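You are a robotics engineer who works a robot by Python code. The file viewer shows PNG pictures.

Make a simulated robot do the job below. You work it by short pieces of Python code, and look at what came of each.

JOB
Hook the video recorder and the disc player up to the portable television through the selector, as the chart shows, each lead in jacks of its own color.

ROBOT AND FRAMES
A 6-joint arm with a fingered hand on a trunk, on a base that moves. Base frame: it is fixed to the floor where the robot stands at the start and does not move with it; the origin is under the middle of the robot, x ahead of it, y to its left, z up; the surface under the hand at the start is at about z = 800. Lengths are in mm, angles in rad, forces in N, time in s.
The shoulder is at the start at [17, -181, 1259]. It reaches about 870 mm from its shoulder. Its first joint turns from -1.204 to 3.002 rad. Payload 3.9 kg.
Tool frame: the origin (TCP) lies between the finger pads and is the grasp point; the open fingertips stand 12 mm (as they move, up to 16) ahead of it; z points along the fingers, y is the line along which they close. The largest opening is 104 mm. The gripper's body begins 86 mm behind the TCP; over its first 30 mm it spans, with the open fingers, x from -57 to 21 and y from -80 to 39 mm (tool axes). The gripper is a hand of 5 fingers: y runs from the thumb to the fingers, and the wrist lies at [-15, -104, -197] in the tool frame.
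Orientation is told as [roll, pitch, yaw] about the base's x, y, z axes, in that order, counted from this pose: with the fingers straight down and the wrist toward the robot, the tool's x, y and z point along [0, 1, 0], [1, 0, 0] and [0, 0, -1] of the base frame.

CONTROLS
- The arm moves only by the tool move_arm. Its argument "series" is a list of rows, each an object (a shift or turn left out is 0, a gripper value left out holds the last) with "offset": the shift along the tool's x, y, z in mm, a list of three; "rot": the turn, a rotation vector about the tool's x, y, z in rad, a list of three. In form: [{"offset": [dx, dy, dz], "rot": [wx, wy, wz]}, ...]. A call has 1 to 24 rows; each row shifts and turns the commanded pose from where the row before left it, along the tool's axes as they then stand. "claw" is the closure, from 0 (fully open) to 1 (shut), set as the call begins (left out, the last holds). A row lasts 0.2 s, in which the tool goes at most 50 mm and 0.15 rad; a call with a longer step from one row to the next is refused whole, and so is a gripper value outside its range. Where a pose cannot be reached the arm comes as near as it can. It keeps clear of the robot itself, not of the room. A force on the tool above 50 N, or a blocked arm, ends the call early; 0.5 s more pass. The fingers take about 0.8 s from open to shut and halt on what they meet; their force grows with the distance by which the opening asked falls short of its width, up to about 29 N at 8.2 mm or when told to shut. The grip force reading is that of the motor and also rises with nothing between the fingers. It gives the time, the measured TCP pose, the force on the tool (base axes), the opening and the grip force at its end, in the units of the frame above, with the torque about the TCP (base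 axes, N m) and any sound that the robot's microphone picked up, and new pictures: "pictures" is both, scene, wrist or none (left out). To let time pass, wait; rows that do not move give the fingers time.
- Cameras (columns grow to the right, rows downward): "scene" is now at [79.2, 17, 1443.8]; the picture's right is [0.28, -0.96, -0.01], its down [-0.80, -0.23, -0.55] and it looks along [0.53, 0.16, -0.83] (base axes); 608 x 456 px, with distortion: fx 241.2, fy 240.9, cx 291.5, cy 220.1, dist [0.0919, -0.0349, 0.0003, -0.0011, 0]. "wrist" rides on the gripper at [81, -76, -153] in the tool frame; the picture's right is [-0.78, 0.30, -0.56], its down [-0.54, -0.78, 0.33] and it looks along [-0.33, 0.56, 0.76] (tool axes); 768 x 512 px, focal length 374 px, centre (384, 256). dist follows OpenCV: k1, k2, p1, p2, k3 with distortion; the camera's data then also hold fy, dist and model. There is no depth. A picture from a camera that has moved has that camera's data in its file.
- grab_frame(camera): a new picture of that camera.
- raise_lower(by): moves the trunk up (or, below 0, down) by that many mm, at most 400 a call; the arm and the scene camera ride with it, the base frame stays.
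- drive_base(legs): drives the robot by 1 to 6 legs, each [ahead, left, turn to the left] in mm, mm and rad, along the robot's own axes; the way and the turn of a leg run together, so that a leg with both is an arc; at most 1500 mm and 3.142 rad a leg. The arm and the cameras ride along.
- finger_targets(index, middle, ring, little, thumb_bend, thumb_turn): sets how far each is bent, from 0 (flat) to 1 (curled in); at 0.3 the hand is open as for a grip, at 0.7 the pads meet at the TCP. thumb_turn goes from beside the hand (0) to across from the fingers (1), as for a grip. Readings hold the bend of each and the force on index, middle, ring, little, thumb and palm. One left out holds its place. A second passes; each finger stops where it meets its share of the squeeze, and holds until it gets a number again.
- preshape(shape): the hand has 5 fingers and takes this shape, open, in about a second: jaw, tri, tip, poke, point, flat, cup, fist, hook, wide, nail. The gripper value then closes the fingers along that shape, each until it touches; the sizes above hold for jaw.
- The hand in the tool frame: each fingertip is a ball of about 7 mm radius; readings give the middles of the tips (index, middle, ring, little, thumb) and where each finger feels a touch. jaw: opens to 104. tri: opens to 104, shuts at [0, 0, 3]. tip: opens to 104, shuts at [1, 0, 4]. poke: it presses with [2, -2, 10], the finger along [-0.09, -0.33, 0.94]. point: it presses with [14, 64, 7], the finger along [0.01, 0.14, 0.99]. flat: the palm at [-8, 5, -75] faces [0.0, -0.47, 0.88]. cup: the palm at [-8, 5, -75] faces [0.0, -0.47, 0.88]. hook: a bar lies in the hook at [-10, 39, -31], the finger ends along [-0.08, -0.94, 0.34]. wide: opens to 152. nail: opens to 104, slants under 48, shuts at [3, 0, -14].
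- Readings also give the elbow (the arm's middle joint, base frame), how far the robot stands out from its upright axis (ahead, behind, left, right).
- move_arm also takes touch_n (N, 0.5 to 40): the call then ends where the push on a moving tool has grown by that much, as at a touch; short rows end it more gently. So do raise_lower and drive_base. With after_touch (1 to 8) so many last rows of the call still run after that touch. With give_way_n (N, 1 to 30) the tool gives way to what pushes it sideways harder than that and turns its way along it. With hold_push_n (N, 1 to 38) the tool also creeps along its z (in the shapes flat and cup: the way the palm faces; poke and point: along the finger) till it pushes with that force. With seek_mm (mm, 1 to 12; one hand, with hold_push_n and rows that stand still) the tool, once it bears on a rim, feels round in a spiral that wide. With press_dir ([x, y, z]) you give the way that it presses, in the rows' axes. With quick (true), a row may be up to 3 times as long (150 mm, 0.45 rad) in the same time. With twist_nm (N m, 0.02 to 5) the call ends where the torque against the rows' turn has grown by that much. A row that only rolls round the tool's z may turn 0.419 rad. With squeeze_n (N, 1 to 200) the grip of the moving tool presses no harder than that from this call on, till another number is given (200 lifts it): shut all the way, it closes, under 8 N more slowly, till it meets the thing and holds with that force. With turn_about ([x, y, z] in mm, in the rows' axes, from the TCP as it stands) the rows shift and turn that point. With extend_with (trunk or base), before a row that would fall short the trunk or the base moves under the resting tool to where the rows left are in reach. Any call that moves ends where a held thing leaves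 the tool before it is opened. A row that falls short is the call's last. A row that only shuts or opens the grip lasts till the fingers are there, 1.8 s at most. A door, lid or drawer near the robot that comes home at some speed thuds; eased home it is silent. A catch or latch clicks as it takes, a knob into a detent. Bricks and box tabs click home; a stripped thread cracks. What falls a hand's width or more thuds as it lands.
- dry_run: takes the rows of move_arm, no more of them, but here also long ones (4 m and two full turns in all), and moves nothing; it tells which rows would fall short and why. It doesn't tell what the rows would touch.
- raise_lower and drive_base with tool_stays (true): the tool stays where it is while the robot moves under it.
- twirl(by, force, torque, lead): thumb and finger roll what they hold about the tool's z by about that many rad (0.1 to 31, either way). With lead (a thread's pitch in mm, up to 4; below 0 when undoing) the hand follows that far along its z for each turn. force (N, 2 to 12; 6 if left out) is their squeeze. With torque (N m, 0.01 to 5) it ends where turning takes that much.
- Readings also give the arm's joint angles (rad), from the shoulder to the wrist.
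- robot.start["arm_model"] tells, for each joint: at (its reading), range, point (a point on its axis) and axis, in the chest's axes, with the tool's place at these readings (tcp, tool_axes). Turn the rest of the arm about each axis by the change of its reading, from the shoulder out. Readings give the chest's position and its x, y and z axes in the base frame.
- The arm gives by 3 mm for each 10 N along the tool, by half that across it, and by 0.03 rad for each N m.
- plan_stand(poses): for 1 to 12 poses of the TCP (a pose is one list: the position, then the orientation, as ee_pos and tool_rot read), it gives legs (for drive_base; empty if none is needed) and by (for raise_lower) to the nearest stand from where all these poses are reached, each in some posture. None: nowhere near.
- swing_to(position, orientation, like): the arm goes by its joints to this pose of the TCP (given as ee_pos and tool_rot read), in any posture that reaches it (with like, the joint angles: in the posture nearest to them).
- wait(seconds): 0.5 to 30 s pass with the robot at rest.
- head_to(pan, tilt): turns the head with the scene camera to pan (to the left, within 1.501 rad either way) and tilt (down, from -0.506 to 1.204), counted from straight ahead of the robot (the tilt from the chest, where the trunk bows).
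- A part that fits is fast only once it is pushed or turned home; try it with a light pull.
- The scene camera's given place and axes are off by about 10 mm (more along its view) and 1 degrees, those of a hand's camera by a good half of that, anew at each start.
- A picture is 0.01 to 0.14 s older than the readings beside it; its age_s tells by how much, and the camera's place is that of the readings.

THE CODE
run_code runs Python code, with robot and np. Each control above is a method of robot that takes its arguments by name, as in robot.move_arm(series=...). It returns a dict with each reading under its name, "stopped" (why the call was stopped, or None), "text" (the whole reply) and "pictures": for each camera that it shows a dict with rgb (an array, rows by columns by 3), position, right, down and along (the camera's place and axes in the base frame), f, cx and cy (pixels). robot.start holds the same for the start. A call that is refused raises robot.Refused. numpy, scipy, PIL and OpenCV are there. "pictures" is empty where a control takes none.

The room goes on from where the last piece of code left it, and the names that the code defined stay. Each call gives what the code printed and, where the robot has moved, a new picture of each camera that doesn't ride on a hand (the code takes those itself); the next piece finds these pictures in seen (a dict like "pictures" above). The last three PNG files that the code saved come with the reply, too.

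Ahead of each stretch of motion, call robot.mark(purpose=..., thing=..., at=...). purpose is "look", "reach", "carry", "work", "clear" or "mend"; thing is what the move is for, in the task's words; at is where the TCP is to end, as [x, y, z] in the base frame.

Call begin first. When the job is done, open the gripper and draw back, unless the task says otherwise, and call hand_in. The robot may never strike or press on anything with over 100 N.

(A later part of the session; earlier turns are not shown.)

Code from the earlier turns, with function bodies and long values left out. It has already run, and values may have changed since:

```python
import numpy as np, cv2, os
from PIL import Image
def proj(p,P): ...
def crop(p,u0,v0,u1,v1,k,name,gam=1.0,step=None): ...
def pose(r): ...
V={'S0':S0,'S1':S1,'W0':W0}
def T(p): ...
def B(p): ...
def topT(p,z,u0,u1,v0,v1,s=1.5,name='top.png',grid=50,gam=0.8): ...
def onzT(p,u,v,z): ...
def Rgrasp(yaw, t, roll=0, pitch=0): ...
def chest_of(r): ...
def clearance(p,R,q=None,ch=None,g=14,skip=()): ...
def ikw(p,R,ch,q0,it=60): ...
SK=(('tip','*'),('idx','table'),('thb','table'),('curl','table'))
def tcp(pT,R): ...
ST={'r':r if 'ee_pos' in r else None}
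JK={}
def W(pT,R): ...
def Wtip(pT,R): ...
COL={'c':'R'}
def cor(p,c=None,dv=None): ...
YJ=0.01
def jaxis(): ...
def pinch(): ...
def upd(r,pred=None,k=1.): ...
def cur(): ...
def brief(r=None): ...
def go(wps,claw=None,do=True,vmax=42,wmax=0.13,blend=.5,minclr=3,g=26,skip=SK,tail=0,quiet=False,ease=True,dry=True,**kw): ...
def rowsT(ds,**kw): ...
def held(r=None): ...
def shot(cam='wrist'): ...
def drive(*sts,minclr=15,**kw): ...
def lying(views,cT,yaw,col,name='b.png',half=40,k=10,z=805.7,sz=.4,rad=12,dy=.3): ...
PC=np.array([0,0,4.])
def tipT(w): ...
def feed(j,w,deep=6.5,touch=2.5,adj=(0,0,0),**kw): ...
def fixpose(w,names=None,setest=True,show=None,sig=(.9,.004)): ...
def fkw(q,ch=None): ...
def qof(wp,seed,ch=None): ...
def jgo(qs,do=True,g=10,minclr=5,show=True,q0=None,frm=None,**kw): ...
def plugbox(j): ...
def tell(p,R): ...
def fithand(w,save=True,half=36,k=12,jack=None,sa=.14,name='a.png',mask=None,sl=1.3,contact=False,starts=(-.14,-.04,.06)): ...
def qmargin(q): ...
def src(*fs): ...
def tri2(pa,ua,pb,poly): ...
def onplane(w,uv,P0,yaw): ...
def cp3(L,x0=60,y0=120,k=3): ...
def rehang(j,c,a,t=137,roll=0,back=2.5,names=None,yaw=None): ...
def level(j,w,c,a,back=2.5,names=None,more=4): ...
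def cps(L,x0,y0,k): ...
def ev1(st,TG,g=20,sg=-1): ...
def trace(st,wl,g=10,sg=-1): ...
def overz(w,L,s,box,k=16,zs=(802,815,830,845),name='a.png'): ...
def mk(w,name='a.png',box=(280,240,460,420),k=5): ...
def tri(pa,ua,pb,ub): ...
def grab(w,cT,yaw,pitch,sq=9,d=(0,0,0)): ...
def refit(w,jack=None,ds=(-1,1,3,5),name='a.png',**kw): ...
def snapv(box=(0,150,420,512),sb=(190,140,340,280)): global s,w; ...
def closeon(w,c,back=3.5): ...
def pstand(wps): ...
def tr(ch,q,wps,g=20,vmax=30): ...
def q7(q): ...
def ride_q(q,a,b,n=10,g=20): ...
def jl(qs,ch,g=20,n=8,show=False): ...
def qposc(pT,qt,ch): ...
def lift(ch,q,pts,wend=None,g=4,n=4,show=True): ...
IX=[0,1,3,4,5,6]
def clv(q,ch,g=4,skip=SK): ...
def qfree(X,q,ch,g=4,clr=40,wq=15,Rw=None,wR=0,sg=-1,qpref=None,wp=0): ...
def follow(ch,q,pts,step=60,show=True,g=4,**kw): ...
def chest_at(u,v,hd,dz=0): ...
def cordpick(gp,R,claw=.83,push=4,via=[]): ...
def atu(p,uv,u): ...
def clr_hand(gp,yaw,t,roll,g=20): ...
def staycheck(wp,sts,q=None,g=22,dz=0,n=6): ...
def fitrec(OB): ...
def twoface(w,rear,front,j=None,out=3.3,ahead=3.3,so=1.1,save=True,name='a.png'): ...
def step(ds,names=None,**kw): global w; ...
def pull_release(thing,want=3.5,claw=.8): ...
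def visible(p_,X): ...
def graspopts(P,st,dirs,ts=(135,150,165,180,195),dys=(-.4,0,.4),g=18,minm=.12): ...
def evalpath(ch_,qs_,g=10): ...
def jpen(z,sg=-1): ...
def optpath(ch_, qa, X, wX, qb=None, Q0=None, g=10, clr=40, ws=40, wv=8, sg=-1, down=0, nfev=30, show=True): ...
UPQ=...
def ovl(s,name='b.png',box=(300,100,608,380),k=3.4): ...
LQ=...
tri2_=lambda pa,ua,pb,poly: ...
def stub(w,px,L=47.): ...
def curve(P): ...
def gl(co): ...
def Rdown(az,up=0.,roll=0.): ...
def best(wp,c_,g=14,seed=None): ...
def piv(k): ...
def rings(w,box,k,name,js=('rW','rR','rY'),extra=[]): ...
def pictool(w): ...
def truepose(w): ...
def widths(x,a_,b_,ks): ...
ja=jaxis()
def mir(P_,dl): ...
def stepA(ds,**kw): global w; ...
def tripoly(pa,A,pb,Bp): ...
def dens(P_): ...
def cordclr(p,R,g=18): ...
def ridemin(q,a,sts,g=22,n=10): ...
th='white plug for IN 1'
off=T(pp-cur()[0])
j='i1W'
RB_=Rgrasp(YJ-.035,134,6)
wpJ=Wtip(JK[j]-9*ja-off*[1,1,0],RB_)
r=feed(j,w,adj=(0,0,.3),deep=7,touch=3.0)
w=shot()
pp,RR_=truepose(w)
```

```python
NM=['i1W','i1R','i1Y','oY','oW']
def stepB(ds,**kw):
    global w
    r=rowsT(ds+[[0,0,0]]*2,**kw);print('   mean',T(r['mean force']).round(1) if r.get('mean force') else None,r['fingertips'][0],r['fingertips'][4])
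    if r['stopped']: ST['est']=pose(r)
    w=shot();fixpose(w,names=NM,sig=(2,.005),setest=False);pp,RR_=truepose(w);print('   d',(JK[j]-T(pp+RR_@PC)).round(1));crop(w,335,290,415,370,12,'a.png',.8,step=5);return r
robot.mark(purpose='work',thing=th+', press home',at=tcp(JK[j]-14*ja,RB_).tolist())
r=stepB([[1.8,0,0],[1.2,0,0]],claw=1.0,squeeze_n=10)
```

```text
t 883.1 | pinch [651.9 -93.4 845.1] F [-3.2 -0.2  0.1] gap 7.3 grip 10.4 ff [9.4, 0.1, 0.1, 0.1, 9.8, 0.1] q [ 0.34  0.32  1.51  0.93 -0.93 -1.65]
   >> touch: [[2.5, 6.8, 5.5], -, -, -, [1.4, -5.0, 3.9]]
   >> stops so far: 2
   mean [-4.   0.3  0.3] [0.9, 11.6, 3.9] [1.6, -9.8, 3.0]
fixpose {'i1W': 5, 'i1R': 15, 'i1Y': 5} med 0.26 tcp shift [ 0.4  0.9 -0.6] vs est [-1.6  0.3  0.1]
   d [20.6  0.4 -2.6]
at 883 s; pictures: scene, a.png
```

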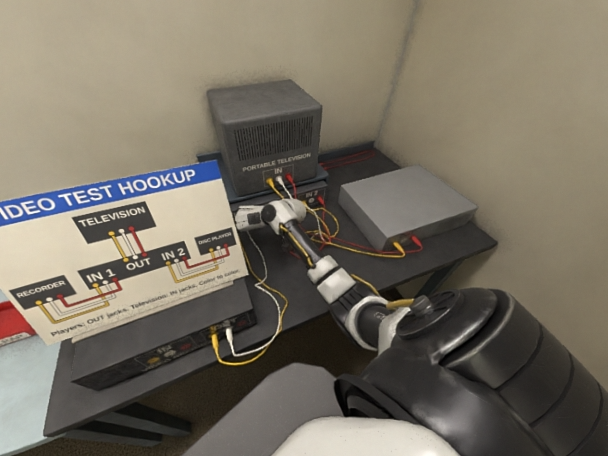

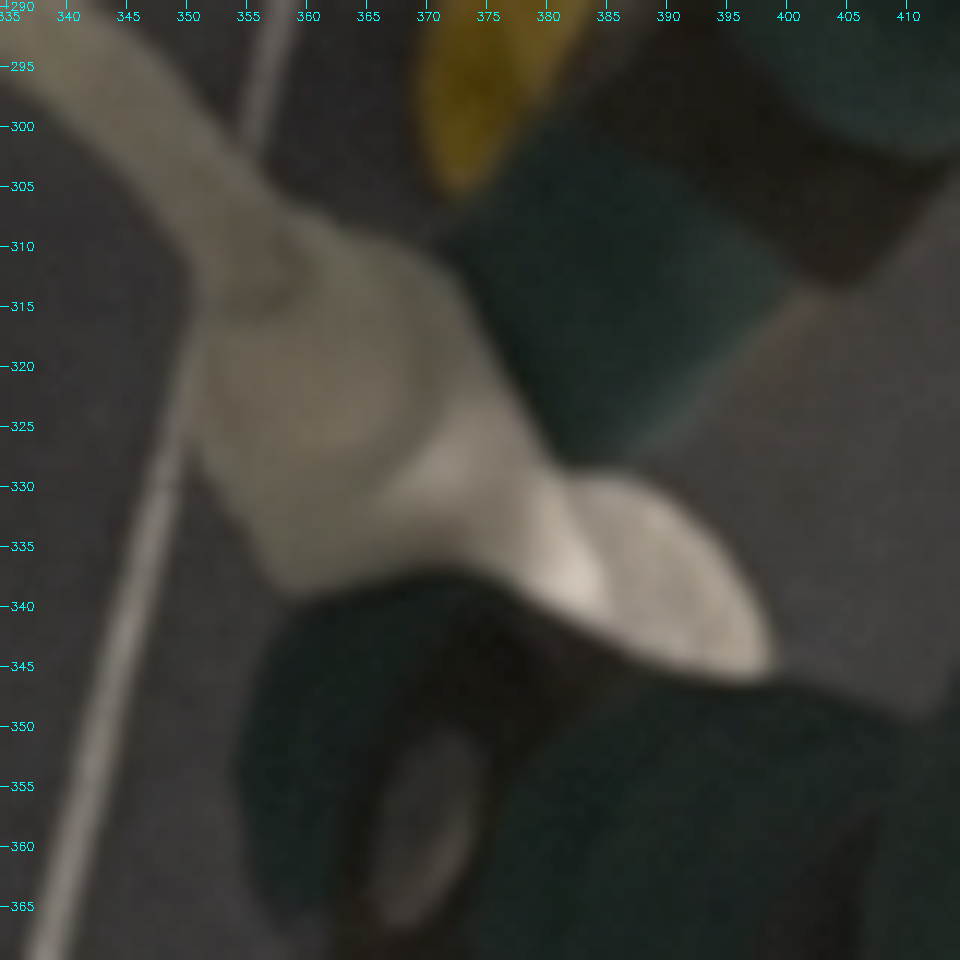

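```python
r=stepB([[2.6,0,-.2],[2.6,0,-.1],[2.6,0,0]],claw=1.0,squeeze_n=12)
```

```text
t 884.2 | pinch [656.4 -92.9 844.4] F [-10.9   1.8   2.6] gap 6.4 grip 11.6 ff [12.8, 0.1, 0.0, 0.0, 12.0, 0.0] q [ 0.36  0.32  1.48  0.94 -0.93 -1.66]
   >> touch: [[2.0, 6.7, 5.3], -, -, -, [2.7, -4.1, 4.5]]
   >> stops so far: 2
   mean [-9.9  0.8  2.5] [0.9, 11.6, 3.9] [0.5, -8.8, 3.0]
fixpose {'i1W': 4, 'i1R': 16, 'i1Y': 6} med 0.28 tcp shift [0.9 0.8 0.5] vs est [-4.4  0.7  0.8]
   d [15.6  0.1 -3. ]
at 884 s; pictures: scene, a.png
```

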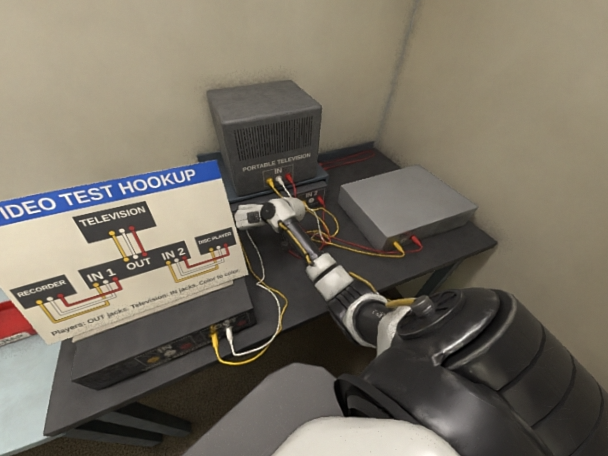

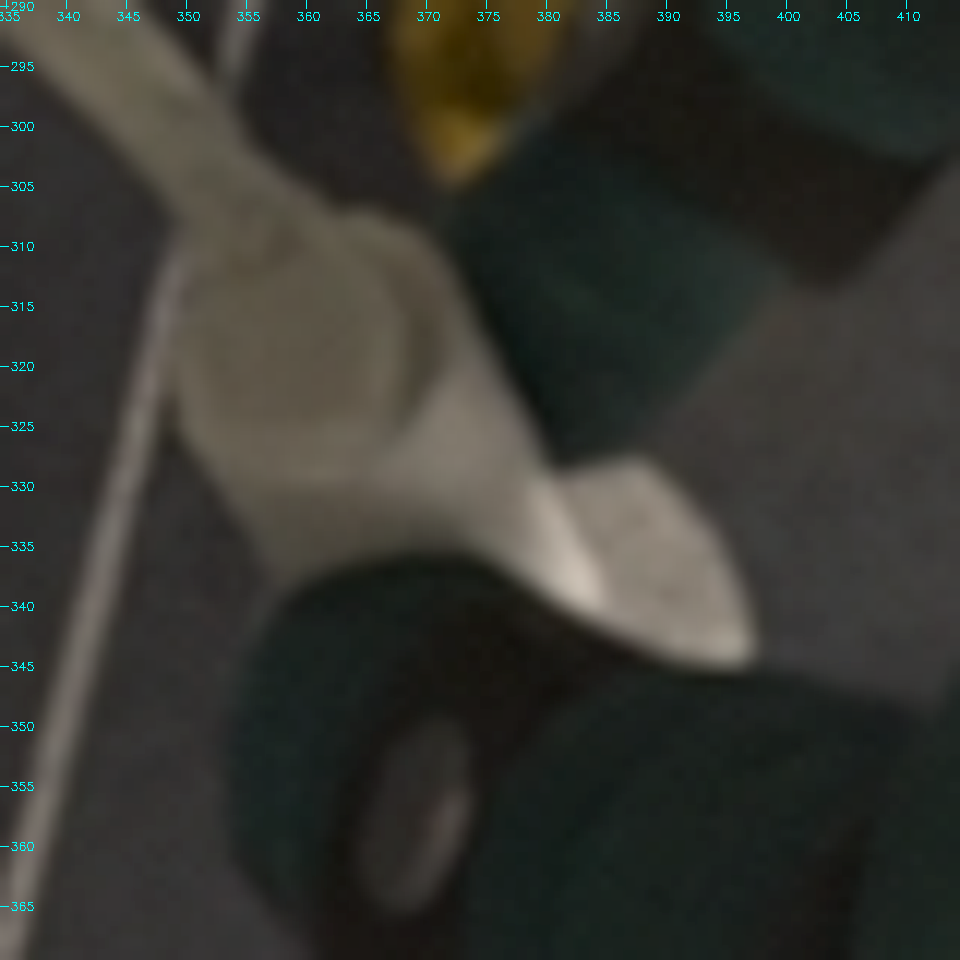

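```python
r=stepB([[.6,.3,1.3],[1.4,.1,.2]],claw=1.0,squeeze_n=12)
```

```text
t 885.2 | pinch [657.9 -93.6 847. ] F [-11.    0.4   2.2] gap 6.4 grip 12.1 ff [12.2, 0.1, 0.0, 0.0, 11.5, 0.0] q [ 0.37  0.32  1.47  0.94 -0.94 -1.66]
   >> touch: [[2.3, 7.3, 5.2], -, -, -, [2.6, -4.0, 4.0]]
   >> stops so far: 2
   mean [-10.5   1.2   1.4] [0.9, 11.6, 3.9] [2.0, -9.3, 2.6]
fixpose {'i1W': 5, 'i1R': 16, 'i1Y': 7} med 0.3 tcp shift [ 0.5  1.4 -1.1] vs est [-5.4  0.3  0.2]
   d [14.5  0.1 -4. ]
at 885 s; pictures: scene, a.png
```

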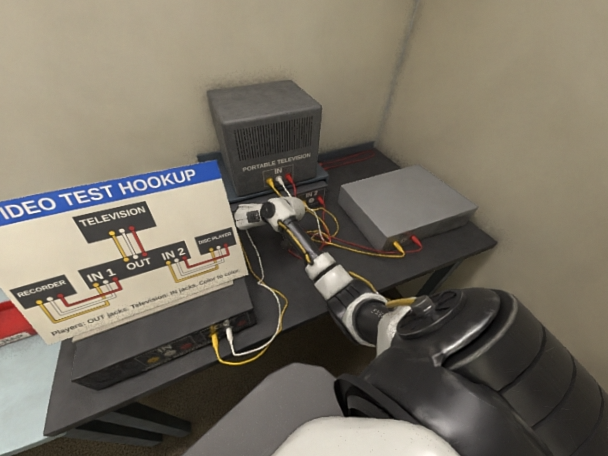

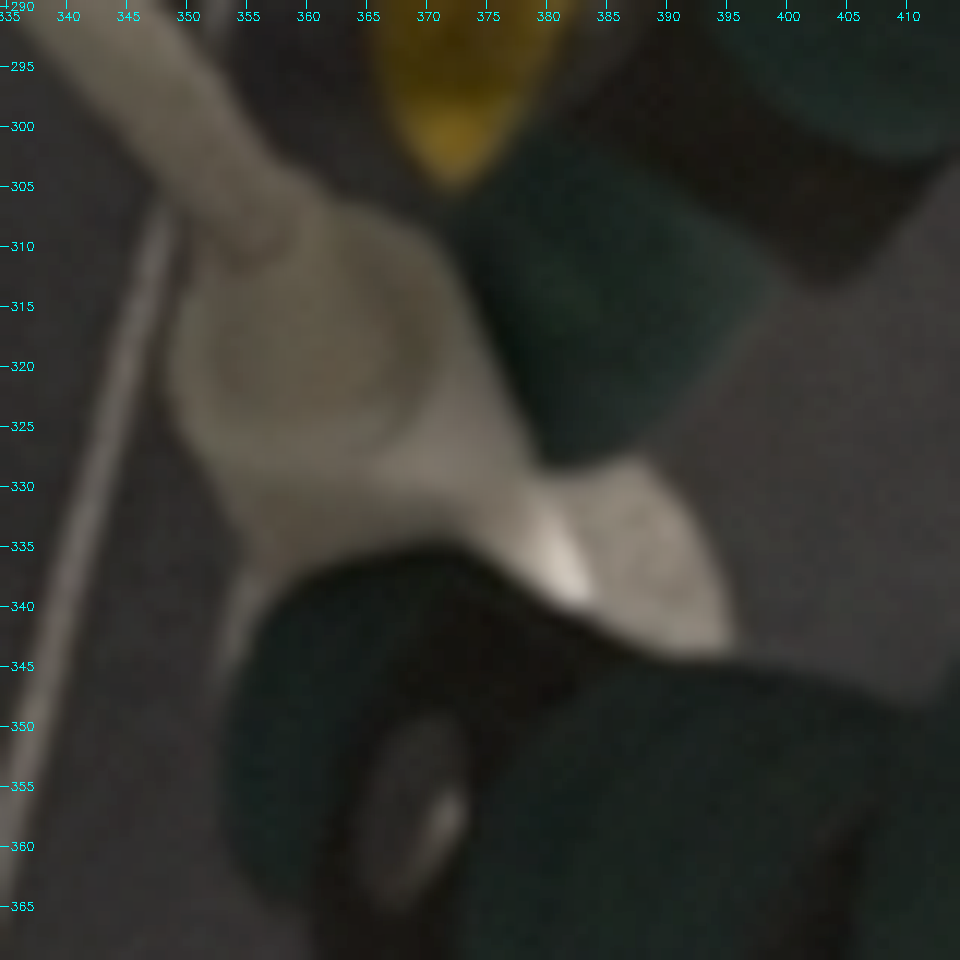

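```python
r=stepB([[.6,.6,.9],[1.6,.1,.1]],claw=1.0,squeeze_n=13)
```

```text
t 886.1 | pinch [661.7 -91.8 848.4] F [-8.6 -0.2  1.2] gap 6.2 grip 12.6 ff [11.5, 0.1, 0.0, 0.2, 11.0, 0.0] q [ 0.38  0.32  1.46  0.94 -0.94 -1.66]
   >> touch: [[2.7, 6.2, 4.9], -, -, -, [2.0, -4.0, 4.1]]
   >> heard: snap
   >> stops so far: 2
   mean [-8.2 -0.2  1.1] [1.6, 9.8, 4.1] [0.4, -8.2, 1.9]
fixpose {'i1W': 7, 'i1R': 17, 'i1Y': 8} med 0.3 tcp shift [-0.5  0.  -0.9] vs est [-4.8  0.   0.9]
   d [11.8 -0.3 -5.6]
at 886 s; pictures: scene, a.png
```

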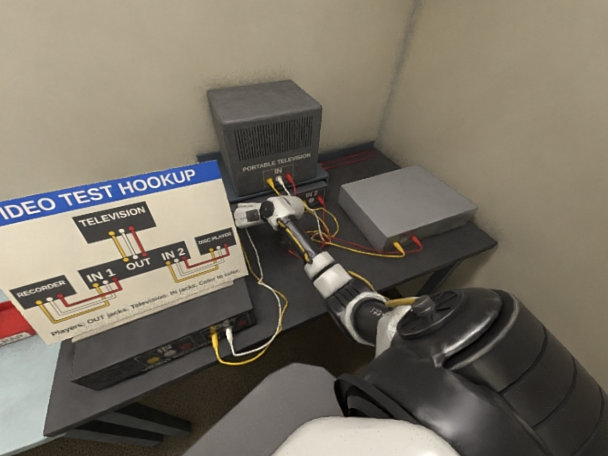

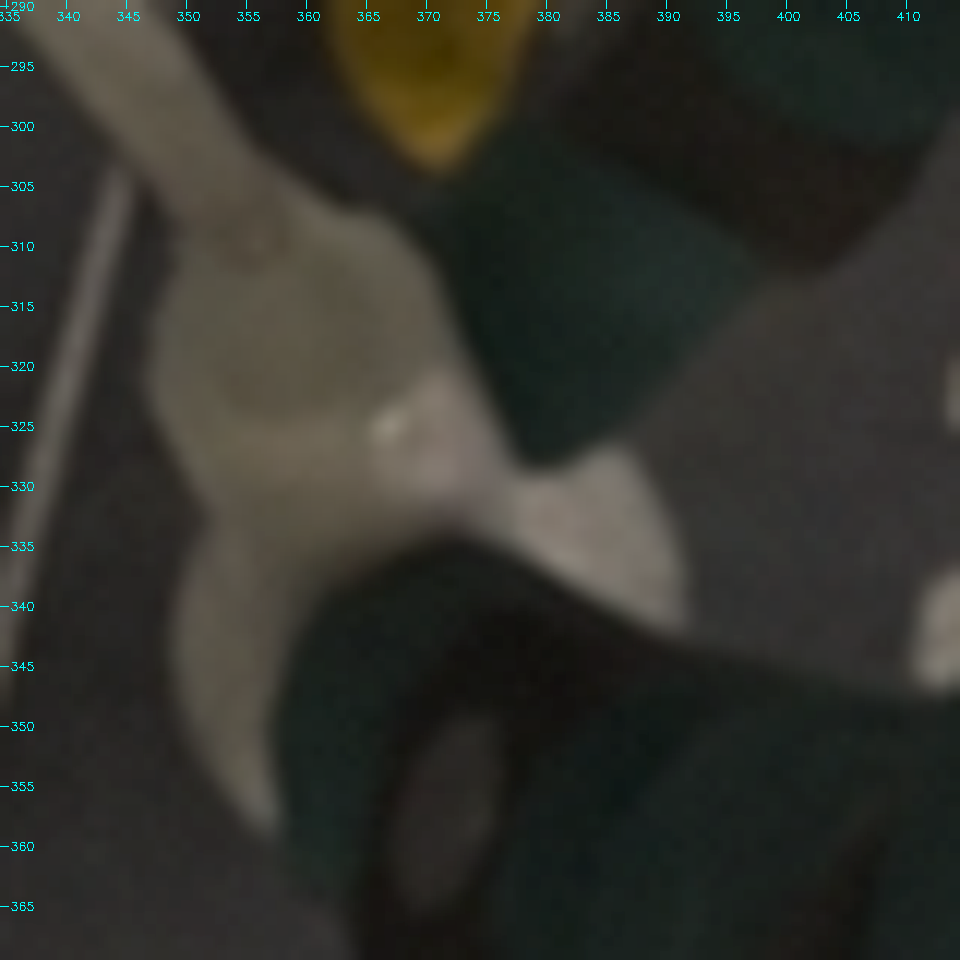

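```python
r=pull_release(th,want=4);plugbox('i1W')
w=shot();crop(w,300,250,460,450,5,'a.png',.7,step=10)
for n in('W257','W258','W259','W261','W262','W263'): print(n,T(V[n]['position']).round(0))
im=topT(V['W262'],802,560,980,-60,440,2,'b.png',gam=.8)
print(UPQ,LQ)
```

```text
t 887.2 | pinch [657.7 -91.1 850.4] F [1.7 0.7 4.2] gap 6.8 grip 4.8 ff [0.0, 0.1, 0.1, 0.0, 0.0, 0.1] q [ 0.36  0.32  1.5   0.93 -0.93 -1.65]
   >> stops so far: 2
PULL 1.7
Traceback (most recent call last):
  File "code577", line 1, in <module>
    r=pull_release(th,want=4);plugbox('i1W')
  File "code472", line 5, in pull_release
    assert f>1.5 and held()
           ^^^^^^^^^^^^^^^^
AssertionError
at 887 s; pictures: scene
```

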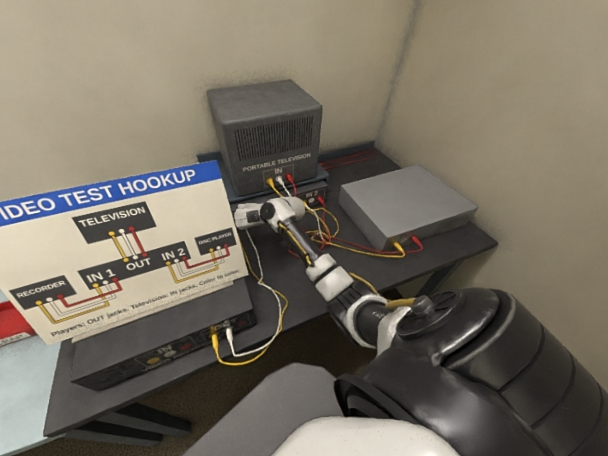

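```python
r=upd(robot.wait(seconds=.5));brief();print(r['fingertips'])
w=shot();fixpose(w,names=NM,sig=(2,.005),setest=False);pp,RR_=truepose(w);print('   d',(JK[j]-T(pp+RR_@PC)).round(1))
def seat(w,j,name='a.png',half=45,k=10):
    cp=cor(w);uv=proj(cp,B(JK[j]-14*jaxis()))[0];box=(int(uv[0]-half),int(uv[1]-half),int(uv[0]+half),int(uv[1]+half));im=crop(w,*box,k,None,.65);th_=np.linspace(0,2*np.pi,40)[:,None]
    for s_,rr in((0,11.3),(0,5.9),(27.7,5.9)):
        uv=proj(cp,B(JK[j]-s_*jaxis()+rr*(np.cos(th_)*[0,1,0]+np.sin(th_)*[0,0,1])));cv2.polylines(im,[((uv-box[:2]+.5)*k).astype(np.int32)],True,(0,255,0),1)
    if name: Image.fromarray(im).save(name)
    return im
im=seat(w,j)
```

```text
t 887.7 | pinch [657.2 -92.9 849.3] F [-1.1 -0.4  2.6] gap 2.6 grip 6.3 ff [0.0, 0.0, 0.0, 0.0, 2.2, 0.0] q [ 0.36  0.32  1.5   0.93 -0.94 -1.65]
   >> touch: [-, -, -, -, [3.1, -2.3, 4.9]]
   >> stops so far: 2
[[1.1, 10.3, 3.8], [-9.3, -3.9, -47.0], [-25.0, -7.1, -54.7], [-35.4, -8.2, -61.6], [-0.9, -4.0, 2.0]]
fixpose {'i1W': 5, 'i1R': 19, 'i1Y': 10} med 0.27 tcp shift [0.1 1.5 0.9] vs est [0.1 1.5 0.9]
   d [15.6 -0.7 -8.1]
at 888 s; pictures: scene, a.png
```

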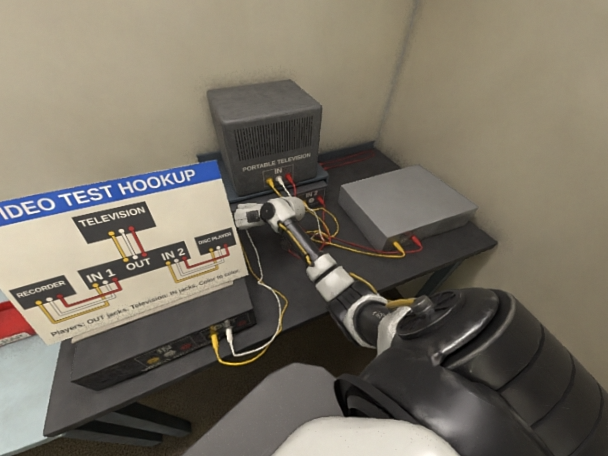

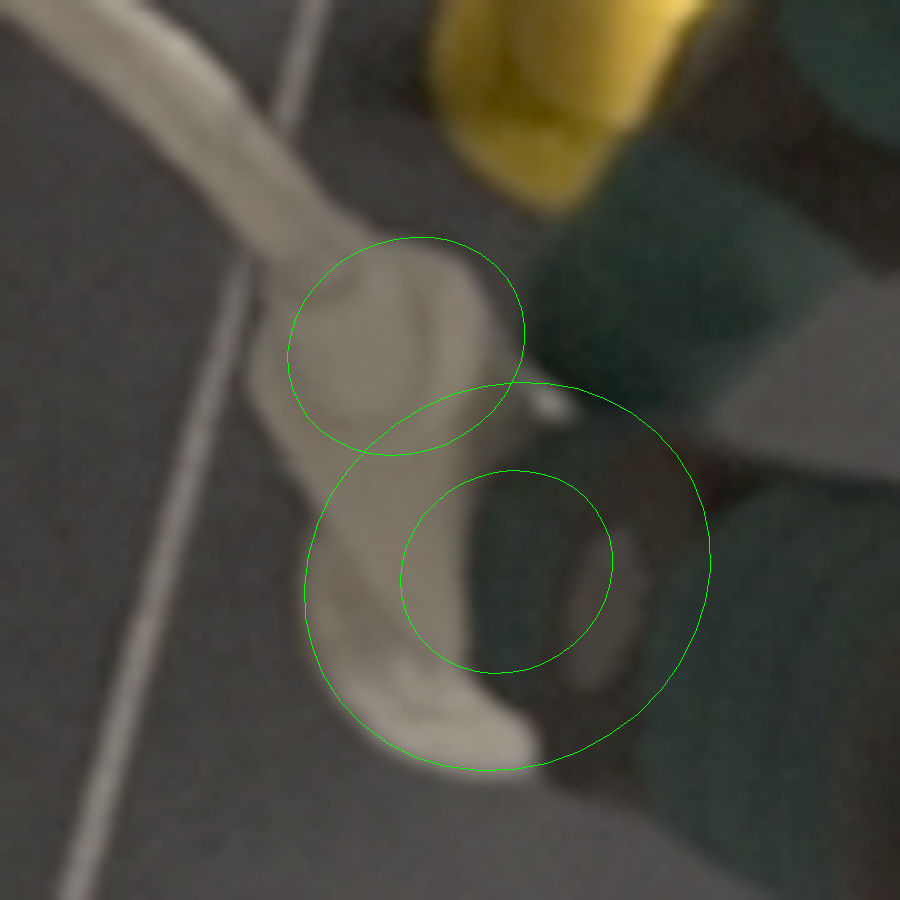

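```python
ST['est']=pose(ST['r'])
robot.mark(purpose='work',thing=th+', light pull',at=tcp(JK[j]-17*ja,RB_).tolist())
r=rowsT([[0,0,0],[-.5,-.3,-2.5],[-.5,-.2,-3],[0,0,-2.]],claw=.835)
w=shot();fixpose(w,names=NM,sig=(2,.005),setest=False);pp,RR_=truepose(w);print('   d',(JK[j]-T(pp+RR_@PC)).round(1),r['fingertips'][0],r['fingertips'][4]);im=seat(w,j)
```

```text
t 889.5 | pinch [653.8 -94.8 839.8] F [-0.3 -0.9  0. ] gap 16.0 grip 0.0 ff [0.1, 0.0, 0.0, 0.0, 0.1, 0.0] q [ 0.35  0.32  1.48  0.94 -0.92 -1.67]
   >> stops so far: 2
fixpose {'i1W': 9, 'i1R': 12} med 0.26 tcp shift [ 2.1  1.9 -0.8] vs est [-0.3  0.6 -2.7]
   d [17.1  0.7  2.9] [0.0, 15.4, 5.2] [0.5, -16.6, 2.0]
at 890 s; pictures: scene, a.png
```

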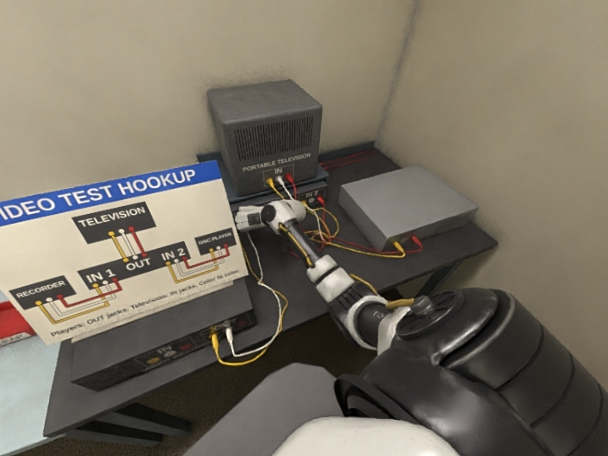

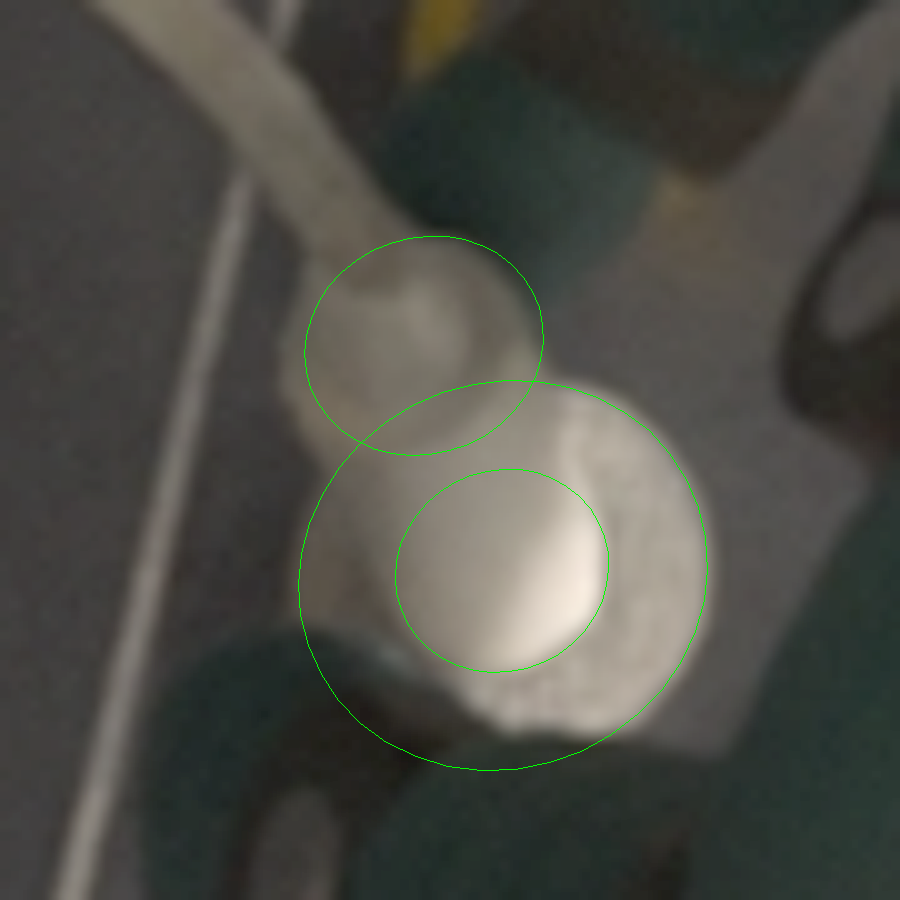

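```python
r=rowsT([[0,.5,2.],[0,0,0],[0,0,0]],claw=1.0,squeeze_n=9)
r=pull_release(th,want=4.5,claw=.83);plugbox('i1W')
w=shot();fixpose(w,names=NM,sig=(2,.005),setest=False);im=seat(w,j)
im=topT(V['W262'],802,560,980,-60,440,2,'b.png',gam=.8)
print(UPQ,LQ)
```

```text
t 890.6 | pinch [655.6 -92.2 841.3] F [1.1 1.6 0.6] gap 8.8 grip 8.8 ff [8.2, 0.0, 0.1, 0.0, 7.3, 0.0] q [ 0.35  0.32  1.48  0.94 -0.92 -1.66]
   >> touch: [[0.3, 7.1, 3.9], -, -, -, [0.3, -6.0, 1.9]]
   >> stops so far: 2
t 891.6 | pinch [655.1 -92.4 841.4] F [3.4 0.8 0.3] gap 8.7 grip 8.6 ff [7.5, 0.0, 0.0, 0.0, 6.7, 0.0] q [ 0.35  0.32  1.49  0.94 -0.92 -1.66]
   >> touch: [[1.2, 7.2, 3.8], -, -, -, [0.1, -4.5, 2.3]]
   >> stops so far: 2
PULL 3.4
t 893.8 | pinch [654.9 -93.5 841.4] F [-1.   0.5 -0.2] gap 18.0 grip 0.1 ff [0.0, 0.1, 0.1, 0.0, 0.0, 0.0] q [ 0.35  0.32  1.48  0.94 -0.92 -1.66]
   >> stops so far: 2
fixpose {'i1W': 8, 'i1R': 14, 'i1Y': 4} med 0.26 tcp shift [ 2.1  1.5 -0.1] vs est [ 2.   0.6 -0.1]
[array([ 0.292,  0.92 ,  0.   ,  1.556,  1.342, -1.184, -1.318]), array([ 0.389,  1.015,  0.   ,  1.63 ,  1.409, -1.298, -1.279]), array([ 0.505,  1.094,  0.   ,  1.692,  1.463, -1.387, -1.246]), array([ 0.638,  1.152,  0.   ,  1.744,  1.502, -1.451, -1.218]), array([ 0.784,  1.198,  0.   ,  1.79 ,  1.532, -1.5  , -1.193]), array([ 0.94 ,  1.246,  0.   ,  1.838,  1.56 , -1.549, -1.169]), array([ 1.082,  1.3  ,  0.   ,  1.89 ,  1.596, -1.617, -1.141])] [array([ 0.26 ,  0.897,  0.   ,  1.547,  1.467, -1.293, -1.619]), array([ 0.306,  1.032,  0.   ,  1.618,  1.577, -1.469, -1.529]), array([ 0.414,  1.146,  0.   ,  1.678,  1.661, -1.579, -1.454]), array([ 0.567,  1.231,  0.   ,  1.723,  1.72 , -1.627, -1.391]), array([ 0.739,  1.28 ,  0.   ,  1.747,  1.753, -1.623, -1.34 ]), array([ 0.917,  1.3  ,  0.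   ,  1.751,  1.766, -1.579, -1.298]), array([ 1.093,  1.3  ,  0.   ,  1.743,  1.766, -1.513, -1.262]), array([ 1.251,  1.288,  0.   ,  1.728,  1.762, -1.443, -1.228])]
at 894 s; pictures: scene, a.png, b.png
```

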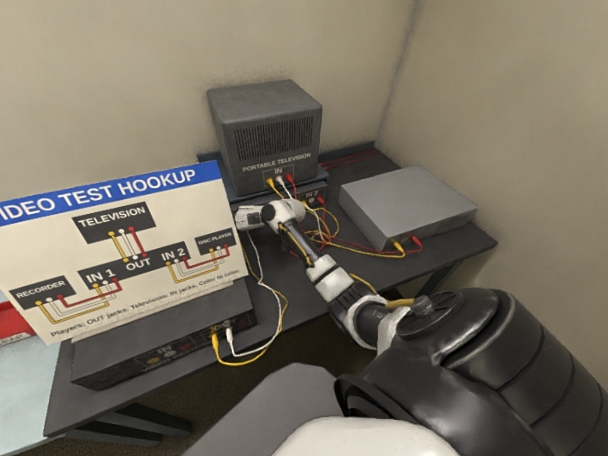

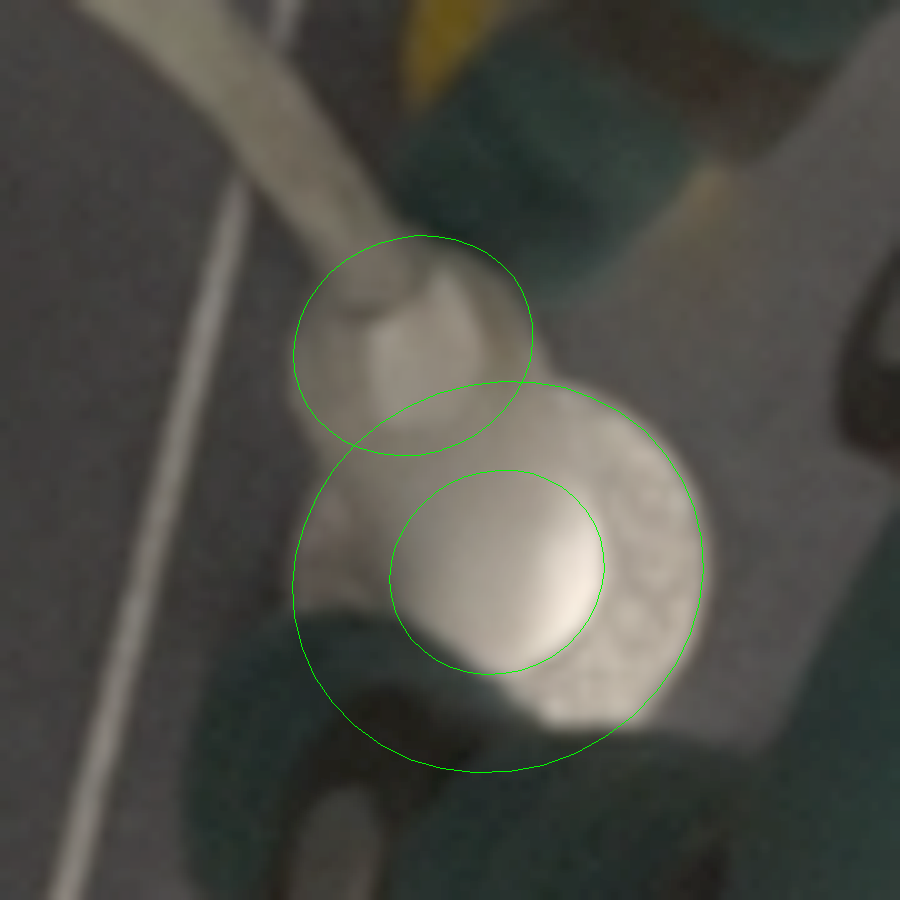

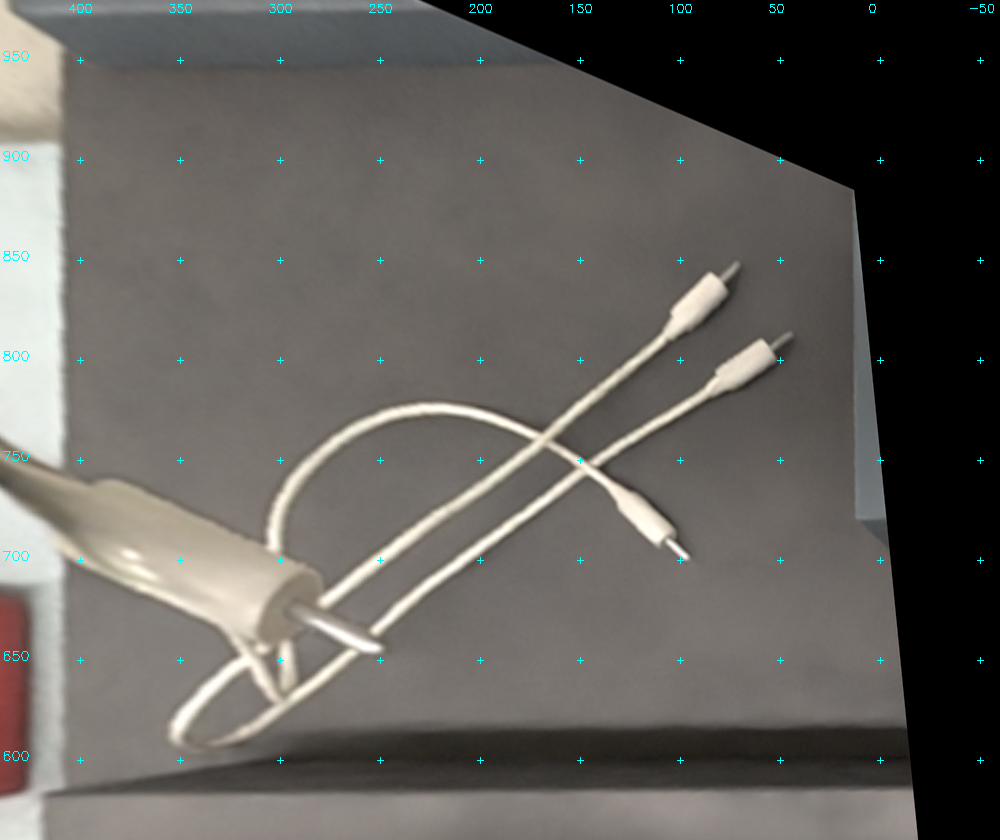

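```python
a_=V['W274']
print([onzT(a_,*x,806).round(0) for x in((290,31),(276,36),(294,40),(277,43))])
crop(a_,255,15,315,60,14,'a.png',.8,step=10)
import time;t0=time.time()
for P_ in((782,84,806),(810,108,806)):
  for st_ in[(52,-70,1.05,0),(52,-30,.85,0),(52,20,.7,0)]:
    o=graspopts(P_,st_,[-.72],ts=(135,150,165,180),dys=(0,));print(P_,st_,[(x[0],x[1],x[3],x[4][IX].round(2).tolist(),x[5][1:]) for x in o[:3]])
print(time.time()-t0)
```

```text
[array([824.,  84., 806.]), array([801.,  96., 806.]), array([788.,  58., 806.]), array([774.,  78., 806.])]
(782, 84, 806) (52, -70, 1.05, 0) [(15.0, np.float64(0.83), 180, [0.3, 0.73, 1.22, 0.72, -0.93, -0.04], ('flange', 'shelf')), (10.0, np.float64(0.72), 165, [0.27, 0.62, 1.29, 0.32, -0.95, 0.04], ('elbow', 'chart')), (-19.0, np.float64(0.32), 180, [0.34, 0.86, 0.86, -2.04, 0.8, 2.68], ('fore', 'tv'))]
(782, 84, 806) (52, -30, 0.85, 0) [(19.0, np.float64(0.28), 165, [0.48, 0.65, 1.01, -2.57, 0.87, 2.73], ('fore', 'tv')), (-10.0, np.float64(0.7), 180, [0.52, 0.52, 1.1, 0.62, -1.02, -0.27], ('elbow', 'chart')), (-16.0, np.float64(0.49), 180, [0.56, 0.67, 0.76, -2.2, 0.88, 2.51], ('hub', 'tv'))]
(782, 84, 806) (52, 20, 0.7, 0) [(7.0, np.float64(0.3), 165, [0.55, 0.55, 0.96, -2.57, 0.87, 2.56], ('elbow', 'chart')), (-17.0, np.float64(0.62), 180, [0.67, 0.57, 0.68, -2.24, 0.91, 2.36], ('hub', 'tv')), (-45.0, np.float64(0.52), 165, [0.54, 0.33, 1.14, 0.26, -0.98, -0.36], ('elbow', 'chart'))]
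(810, 108, 806) (52, -70, 1.05, 0) [(19.0, np.float64(0.2), 165, [0.48, 0.77, 0.86, -2.51, 0.79, 2.8], ('elbow', 'chart')), (-8.0, np.float64(0.5), 180, [0.57, 0.78, 0.59, -2.1, 0.79, 2.5], ('fore', 'tv')), (-10.0, np.float64(0.84), 180, [0.52, 0.66, 0.97, 0.69, -0.93, -0.2], ('elbow', 'chart'))]
(810, 108, 806) (52, -30, 0.85, 0) [(-8.0, np.float64(0.26), 165, [0.65, 0.58, 0.76, -2.6, 0.8, 2.61], ('elbow', 'chart')), (-23.0, np.float64(0.39), 180, [0.79, 0.61, 0.42, -2.23, 0.81, 2.33], ('elbow', 'chart')), (-47.0, np.float64(0.72), 180, [0.73, 0.47, 0.79, 0.59, -0.95, -0.4], ('elbow', 'chart'))]
(810, 108, 806) (52, 20, 0.7, 0) [(-27.0, np.float64(0.27), 165, [0.72, 0.49, 0.7, -2.6, 0.79, 2.45], ('elbow', 'chart')), (-39.0, np.float64(0.42), 150, [0.63, 0.21, 0.93, -0.15, -0.78, -0.31], ('elbow', 'chart')), (-42.0, np.float64(0.62), 180, [0.85, 0.37, 0.66, 0.58, -0.95, -0.56], ('elbow', 'chart'))]
1.262638807296753
at 894 s; pictures: a.png
```

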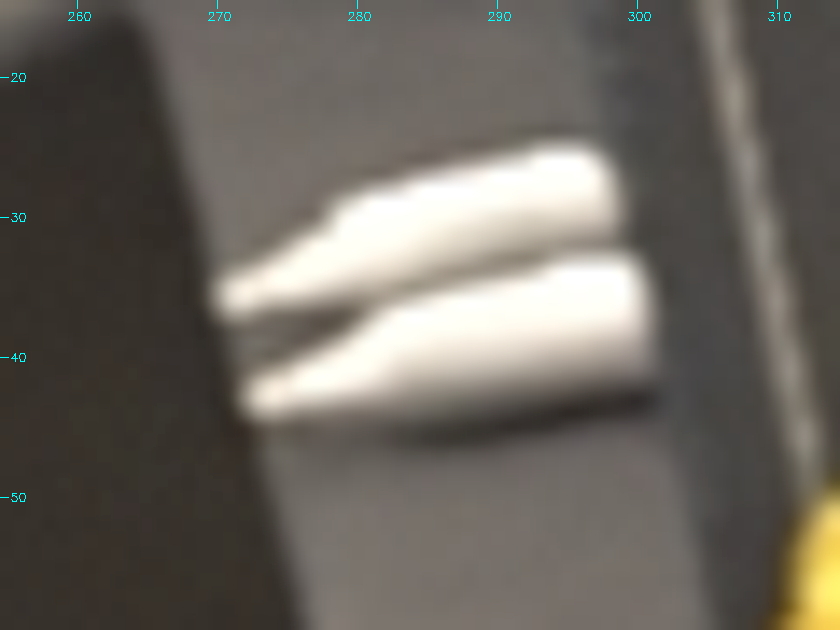

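```python
from scipy.optimize import minimize
def evalg(x,P_,yaw,seed):
    st_=(x[0],x[1],x[2],x[3]);c_=chest_at(*st_);wp=W(P_,Rgrasp(yaw+x[5],x[4],x[6]));q_,e=ikw(*wp,c_,q7(seed),it=40)
    cl=[z for z in clearance(*wp,q_,c_,16,SK) if z[2]!='table'];return q_,e,cl
res=[]
rng=np.random.default_rng(0)
for i in range(900):
    x=[52,rng.uniform(-200,0),rng.uniform(.7,1.4),0,rng.uniform(160,190),rng.uniform(-.2,.2),rng.uniform(-6,6)]
    q_,e,cl=evalg(x,(778,80,806),-.68,[.3,.73,1.22,.72,-.93,-.04])
    if e<1 and qmargin(q_)>.2: res.append((cl[0][0],np.round(x,2).tolist(),q_[IX].round(2).tolist(),cl[:3]))
res.sort(key=lambda z:-z[0])
for z in res[:8]: print(z)
```

```text
(45.0, [52.0, -69.86, 1.29, 0.0, 165.09, -0.14, -6.0], [-0.22, 1.04, 1.44, 0.55, -0.9, 0.58], [(45.0, 'cam', 'rec'), (46.0, 'elbow', 'chart'), (48.0, 'flange', 'shelf')])
(41.0, [52.0, -74.31, 1.33, 0.0, 165.1, -0.14, -4.54], [-0.35, 1.12, 1.46, 0.54, -0.81, 0.73], [(41.0, 'hub', 'rec'), (46.0, 'flange', 'shelf'), (51.0, 'elbow', 'chart')])
(40.0, [52.0, -151.66, 1.32, 0.0, 166.78, -0.15, -2.54], [0.08, 0.84, 1.29, 0.38, -0.97, 0.46], [(40.0, 'flange', 'shelf'), (43.0, 'cam', 'rec'), (47.0, 'elbow', 'chart')])
(40.0, [52.0, -150.75, 1.3, 0.0, 165.32, -0.01, -4.42], [0.12, 0.83, 1.28, 0.45, -0.97, 0.24], [(40.0, 'flange', 'shelf'), (41.0, 'cam', 'rec'), (47.0, 'elbow', 'chart')])
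(40.0, [52.0, -170.43, 1.33, 0.0, 167.71, -0.2, -2.22], [0.17, 0.79, 1.23, 0.33, -1.0, 0.48], [(40.0, 'flange', 'shelf'), (42.0, 'elbow', 'chart'), (46.0, 'cam', 'rec')])
(39.0, [52.0, -69.74, 1.25, 0.0, 168.81, -0.18, -3.16], [-0.14, 0.98, 1.43, 0.52, -0.88, 0.57], [(39.0, 'flange', 'shelf'), (48.0, 'elbow', 'chart'), (49.0, 'hub', 'rec')])
(39.0, [52.0, -102.59, 1.29, 0.0, 164.94, -0.14, -3.18], [-0.05, 0.91, 1.39, 0.42, -0.95, 0.51], [(39.0, 'cam', 'rec'), (44.0, 'flange', 'shelf'), (46.0, 'elbow', 'chart')])
(38.0, [52.0, -138.46, 1.32, 0.0, 165.9, 0.07, -5.34], [0.0, 0.93, 1.32, 0.59, -0.9, 0.22], [(38.0, 'flange', 'shelf'), (43.0, 'cam', 'rec'), (57.0, 'elbow', 'chart')])
at 894 s; pictures: none, as the robot has not moved
```

```python
stW=(48,-85,1.25);chW=chest_at(*stW)
PG=np.array([778,80,806.]);RG=Rgrasp(-.68-.06,166,-3)
qG=qof(W(PG,RG),[-.14,.98,1.43,.52,-.88,.57],chW);print(qG[IX].round(2),clearance(*W(PG,RG),qG,chW,16,SK)[:4])
qH=qof(W(PG+[0,0,32],RG),qG,chW)
XU=np.array([PG+[-5*k,6*k,32+62*k] for k in range(1,8)]);wU=np.array([[.25,.25,1]]*7)
QU=optpath(chW,qH,XU,wU,g=16,clr=45,ws=60,wv=25,nfev=40)
for q in QU[3:]: print(ridemin(q,(-20,-3,.296),[stW],n=14),tell(*fkw(q,chest_of(ST['r'])))[:3])
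```

```text
[-0.07  0.94  1.39  0.51 -0.88  0.39] [(38.0, 'flange', 'shelf'), (40.0, 'cam', 'rec'), (46.0, 'elbow', 'chart'), (63.0, 'flange', 'sel')]
    [786.  86. 899.] [-0.02  1.17  1.48  0.82 -1.1   0.49] z [-0.  -0.2 -1. ] (44.0, 'elbow', 'chart')
    [784.  86. 961.] [ 0.1   1.27  1.46  1.03 -1.28  0.5 ] z [-0.2 -0.2 -1. ] (37.0, 'elbow', 'chart')
    [ 770.   98. 1025.] [ 0.27  1.31  1.45  1.17 -1.45  0.5 ] z [-0.3 -0.1 -1. ] (38.0, 'elbow', 'tv')
    [ 760.  110. 1086.] [ 0.45  1.32  1.43  1.25 -1.58  0.5 ] z [-0.3 -0.1 -0.9] (43.0, 'elbow', 'chart')
    [ 754.  115. 1148.] [ 0.63  1.33  1.41  1.3  -1.68  0.5 ] z [-0.4  0.  -0.9] (41.0, 'elbow', 'chart')
    [ 749.  118. 1210.] [ 0.8   1.33  1.39  1.34 -1.74  0.5 ] z [-0.4  0.1 -0.9] (41.0, 'elbow', 'chart')
    [ 741.  119. 1272.] [ 0.98  1.32  1.38  1.37 -1.78  0.5 ] z [-0.4  0.3 -0.9] (42.0, 'elbow', 'chart')
(-78.0, 'curl', 'tv') [ 546. -470. 1085.]
(-36.0, 'tip', 'tv') [ 547. -463. 1147.]
(28.0, 'tip', 'tv') [ 547. -457. 1209.]
(42.0, 'elbow', 'chart') [ 543. -450. 1271.]
at 894 s; pictures: none, as the robot has not moved
```

```python
qT=(QU[-1]+QU[-2])/2;print(ridemin(qT,(-20,-3,.296),[stW],n=20))
ST['est']=pose(ST['r']);p1,R1=cur();ch=chest_of(ST['r']);qa=qof((p1,R1),ST['r']['joint angles'])
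q1=qof(W(pinch()+[-10,-1,20],R1),qa);q2=qof(W(pinch()+[-34,-14,62],R1),qa)
XR=np.array([(595,-150,980),(570,-220,1060),(555,-300,1130),(548,-380,1195)],float)
QR=optpath(ch,q2,XR,np.array([[.4,.4,.6]]*4),qb=qT,g=16,clr=55,ws=60,wv=25,nfev=30)
ps=jgo([q1,q2]+QR+[qT],do=False,g=18,vmax=40,wmax=.145,jmax=.25,blend=.5,show=False);print([cordclr(*x)[0] for x in ps])
```

```text
(41.0, 'elbow', 'chart')
    [ 601. -151.  979.] [ 0.37  0.67  1.85  1.12 -1.28 -1.03] z [ 0.5  0.1 -0.9] (79.0, 'thb', 'p_tvY')
    [ 578. -220. 1058.] [ 0.51  0.9   1.86  1.26 -1.51 -0.63] z [ 0.2 -0.  -1. ] (82.0, 'palm', 'tv')
    [ 562. -300. 1129.] [ 0.65  1.09  1.77  1.34 -1.67 -0.24] z [ 0.  -0.1 -1. ] (88.0, 'palm', 'tv')
    [ 553. -380. 1194.] [ 0.78  1.23  1.6   1.36 -1.74  0.13] z [-0.1  0.1 -1. ] (113.0, 'curl', 'tv')
rows 20 [(15.0, 'idx', 'rec', 0), (16.0, 'idx', 'p_i1Y', 0), (17.0, 'idx', 'p_i1W', 0), (45.0, 'idx', 'sel', 1)]
every row is in reach
[33, 52, 60, 71, 67, 79, 102, 121, 140, 160, 182, 204, 224, 244, 264, 283, 301, 319, 332, 339]
at 894 s; pictures: scene
```

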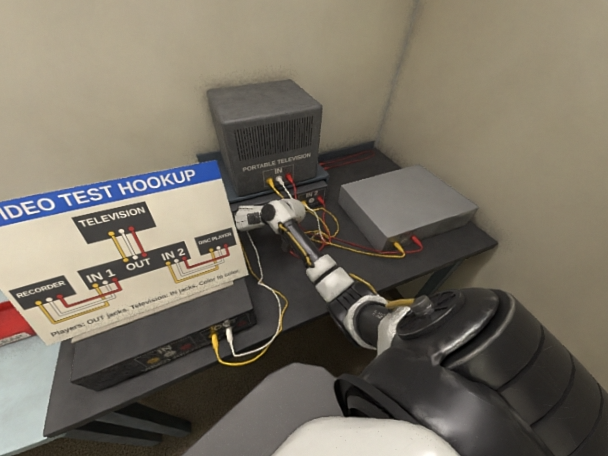

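```python
robot.mark(purpose='clear',thing=th,at=fkw(qT,ch)[0].tolist())
r=jgo([q1,q2]+QR+[qT],g=18,vmax=40,wmax=.145,jmax=.25,blend=.5,show=False)
th='white lead for the disc player'
robot.mark(purpose='reach',thing=th,at=tcp(PG,RG).tolist())
r=drive(stW,minclr=20);ST['est']=pose(r)
w=shot();s=shot('scene');Image.fromarray(w['rgb']).save('a.png')
```

```text
rows 20 [(15.0, 'idx', 'rec', 0), (16.0, 'idx', 'p_i1Y', 0), (17.0, 'idx', 'p_i1W', 0), (45.0, 'idx', 'sel', 1)]
t 899.0 | pinch [ 545.3 -448.9 1243.7] F [ 0.6 -0.1  0.7] gap 18.0 grip 0.0 ff [0.0, 0.0, 0.1, 0.0, 0.0, 0.1] q [ 0.89  1.34  1.43  1.36 -1.77  0.54]
   >> stops so far: 2
   miss [-0.7  4.1  3.4]
ride (46.0, 'elbow', 'chart')
t 901.8 | pinch [ 738.4  125.7 1243.3] F [-0.6  0.4 -0.6] gap 18.0 grip 0.1 ff [0.0, 0.1, 0.0, 0.0, 0.0, 0.0] q [ 0.88  1.34  1.44  1.36 -1.76  0.54]
   >> stops so far: 2
   base [ 45. -79.] 1.257
at 902 s; pictures: scene, a.png
```

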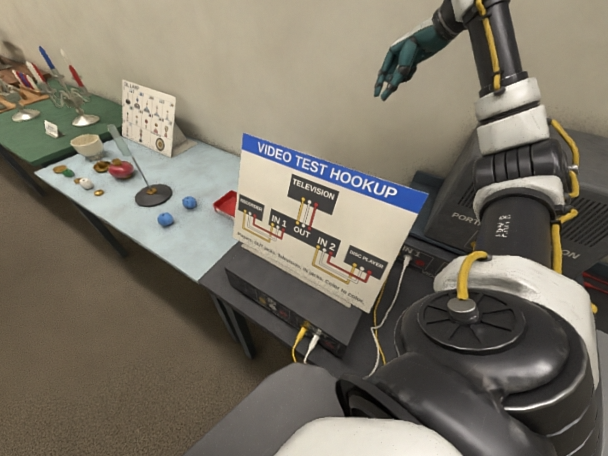

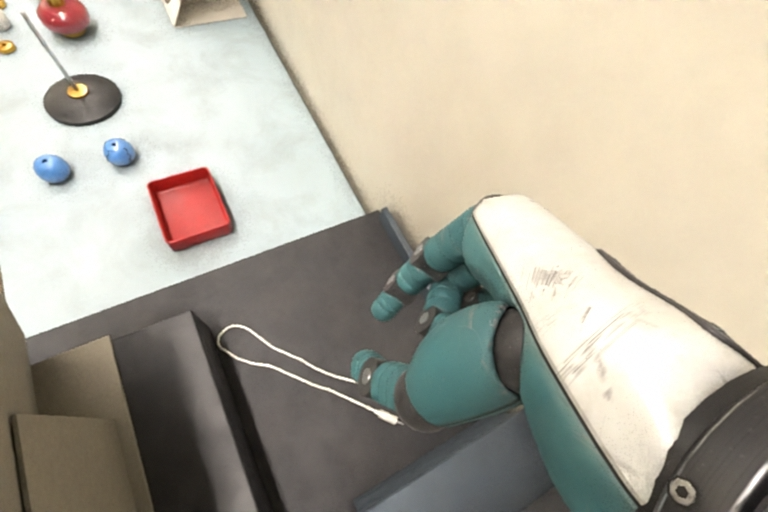

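```python
im=topT(w,803,560,900,0,400,2.5,'a.png',gam=.8)
COL.update(c='W',ring=False);c0=onzT(w,389,418,806);print(c0)
cP,yP=lying([w],c0,-.65,'W',rad=10,dy=.3)
chW=chest_of(ST['r'])
```

```text
[799.012  64.612 806.   ]
lying [797.7  67.5 806.1] yaw -0.86 pitch -0.042 n [54]
at 902 s; pictures: a.png, b.png
```

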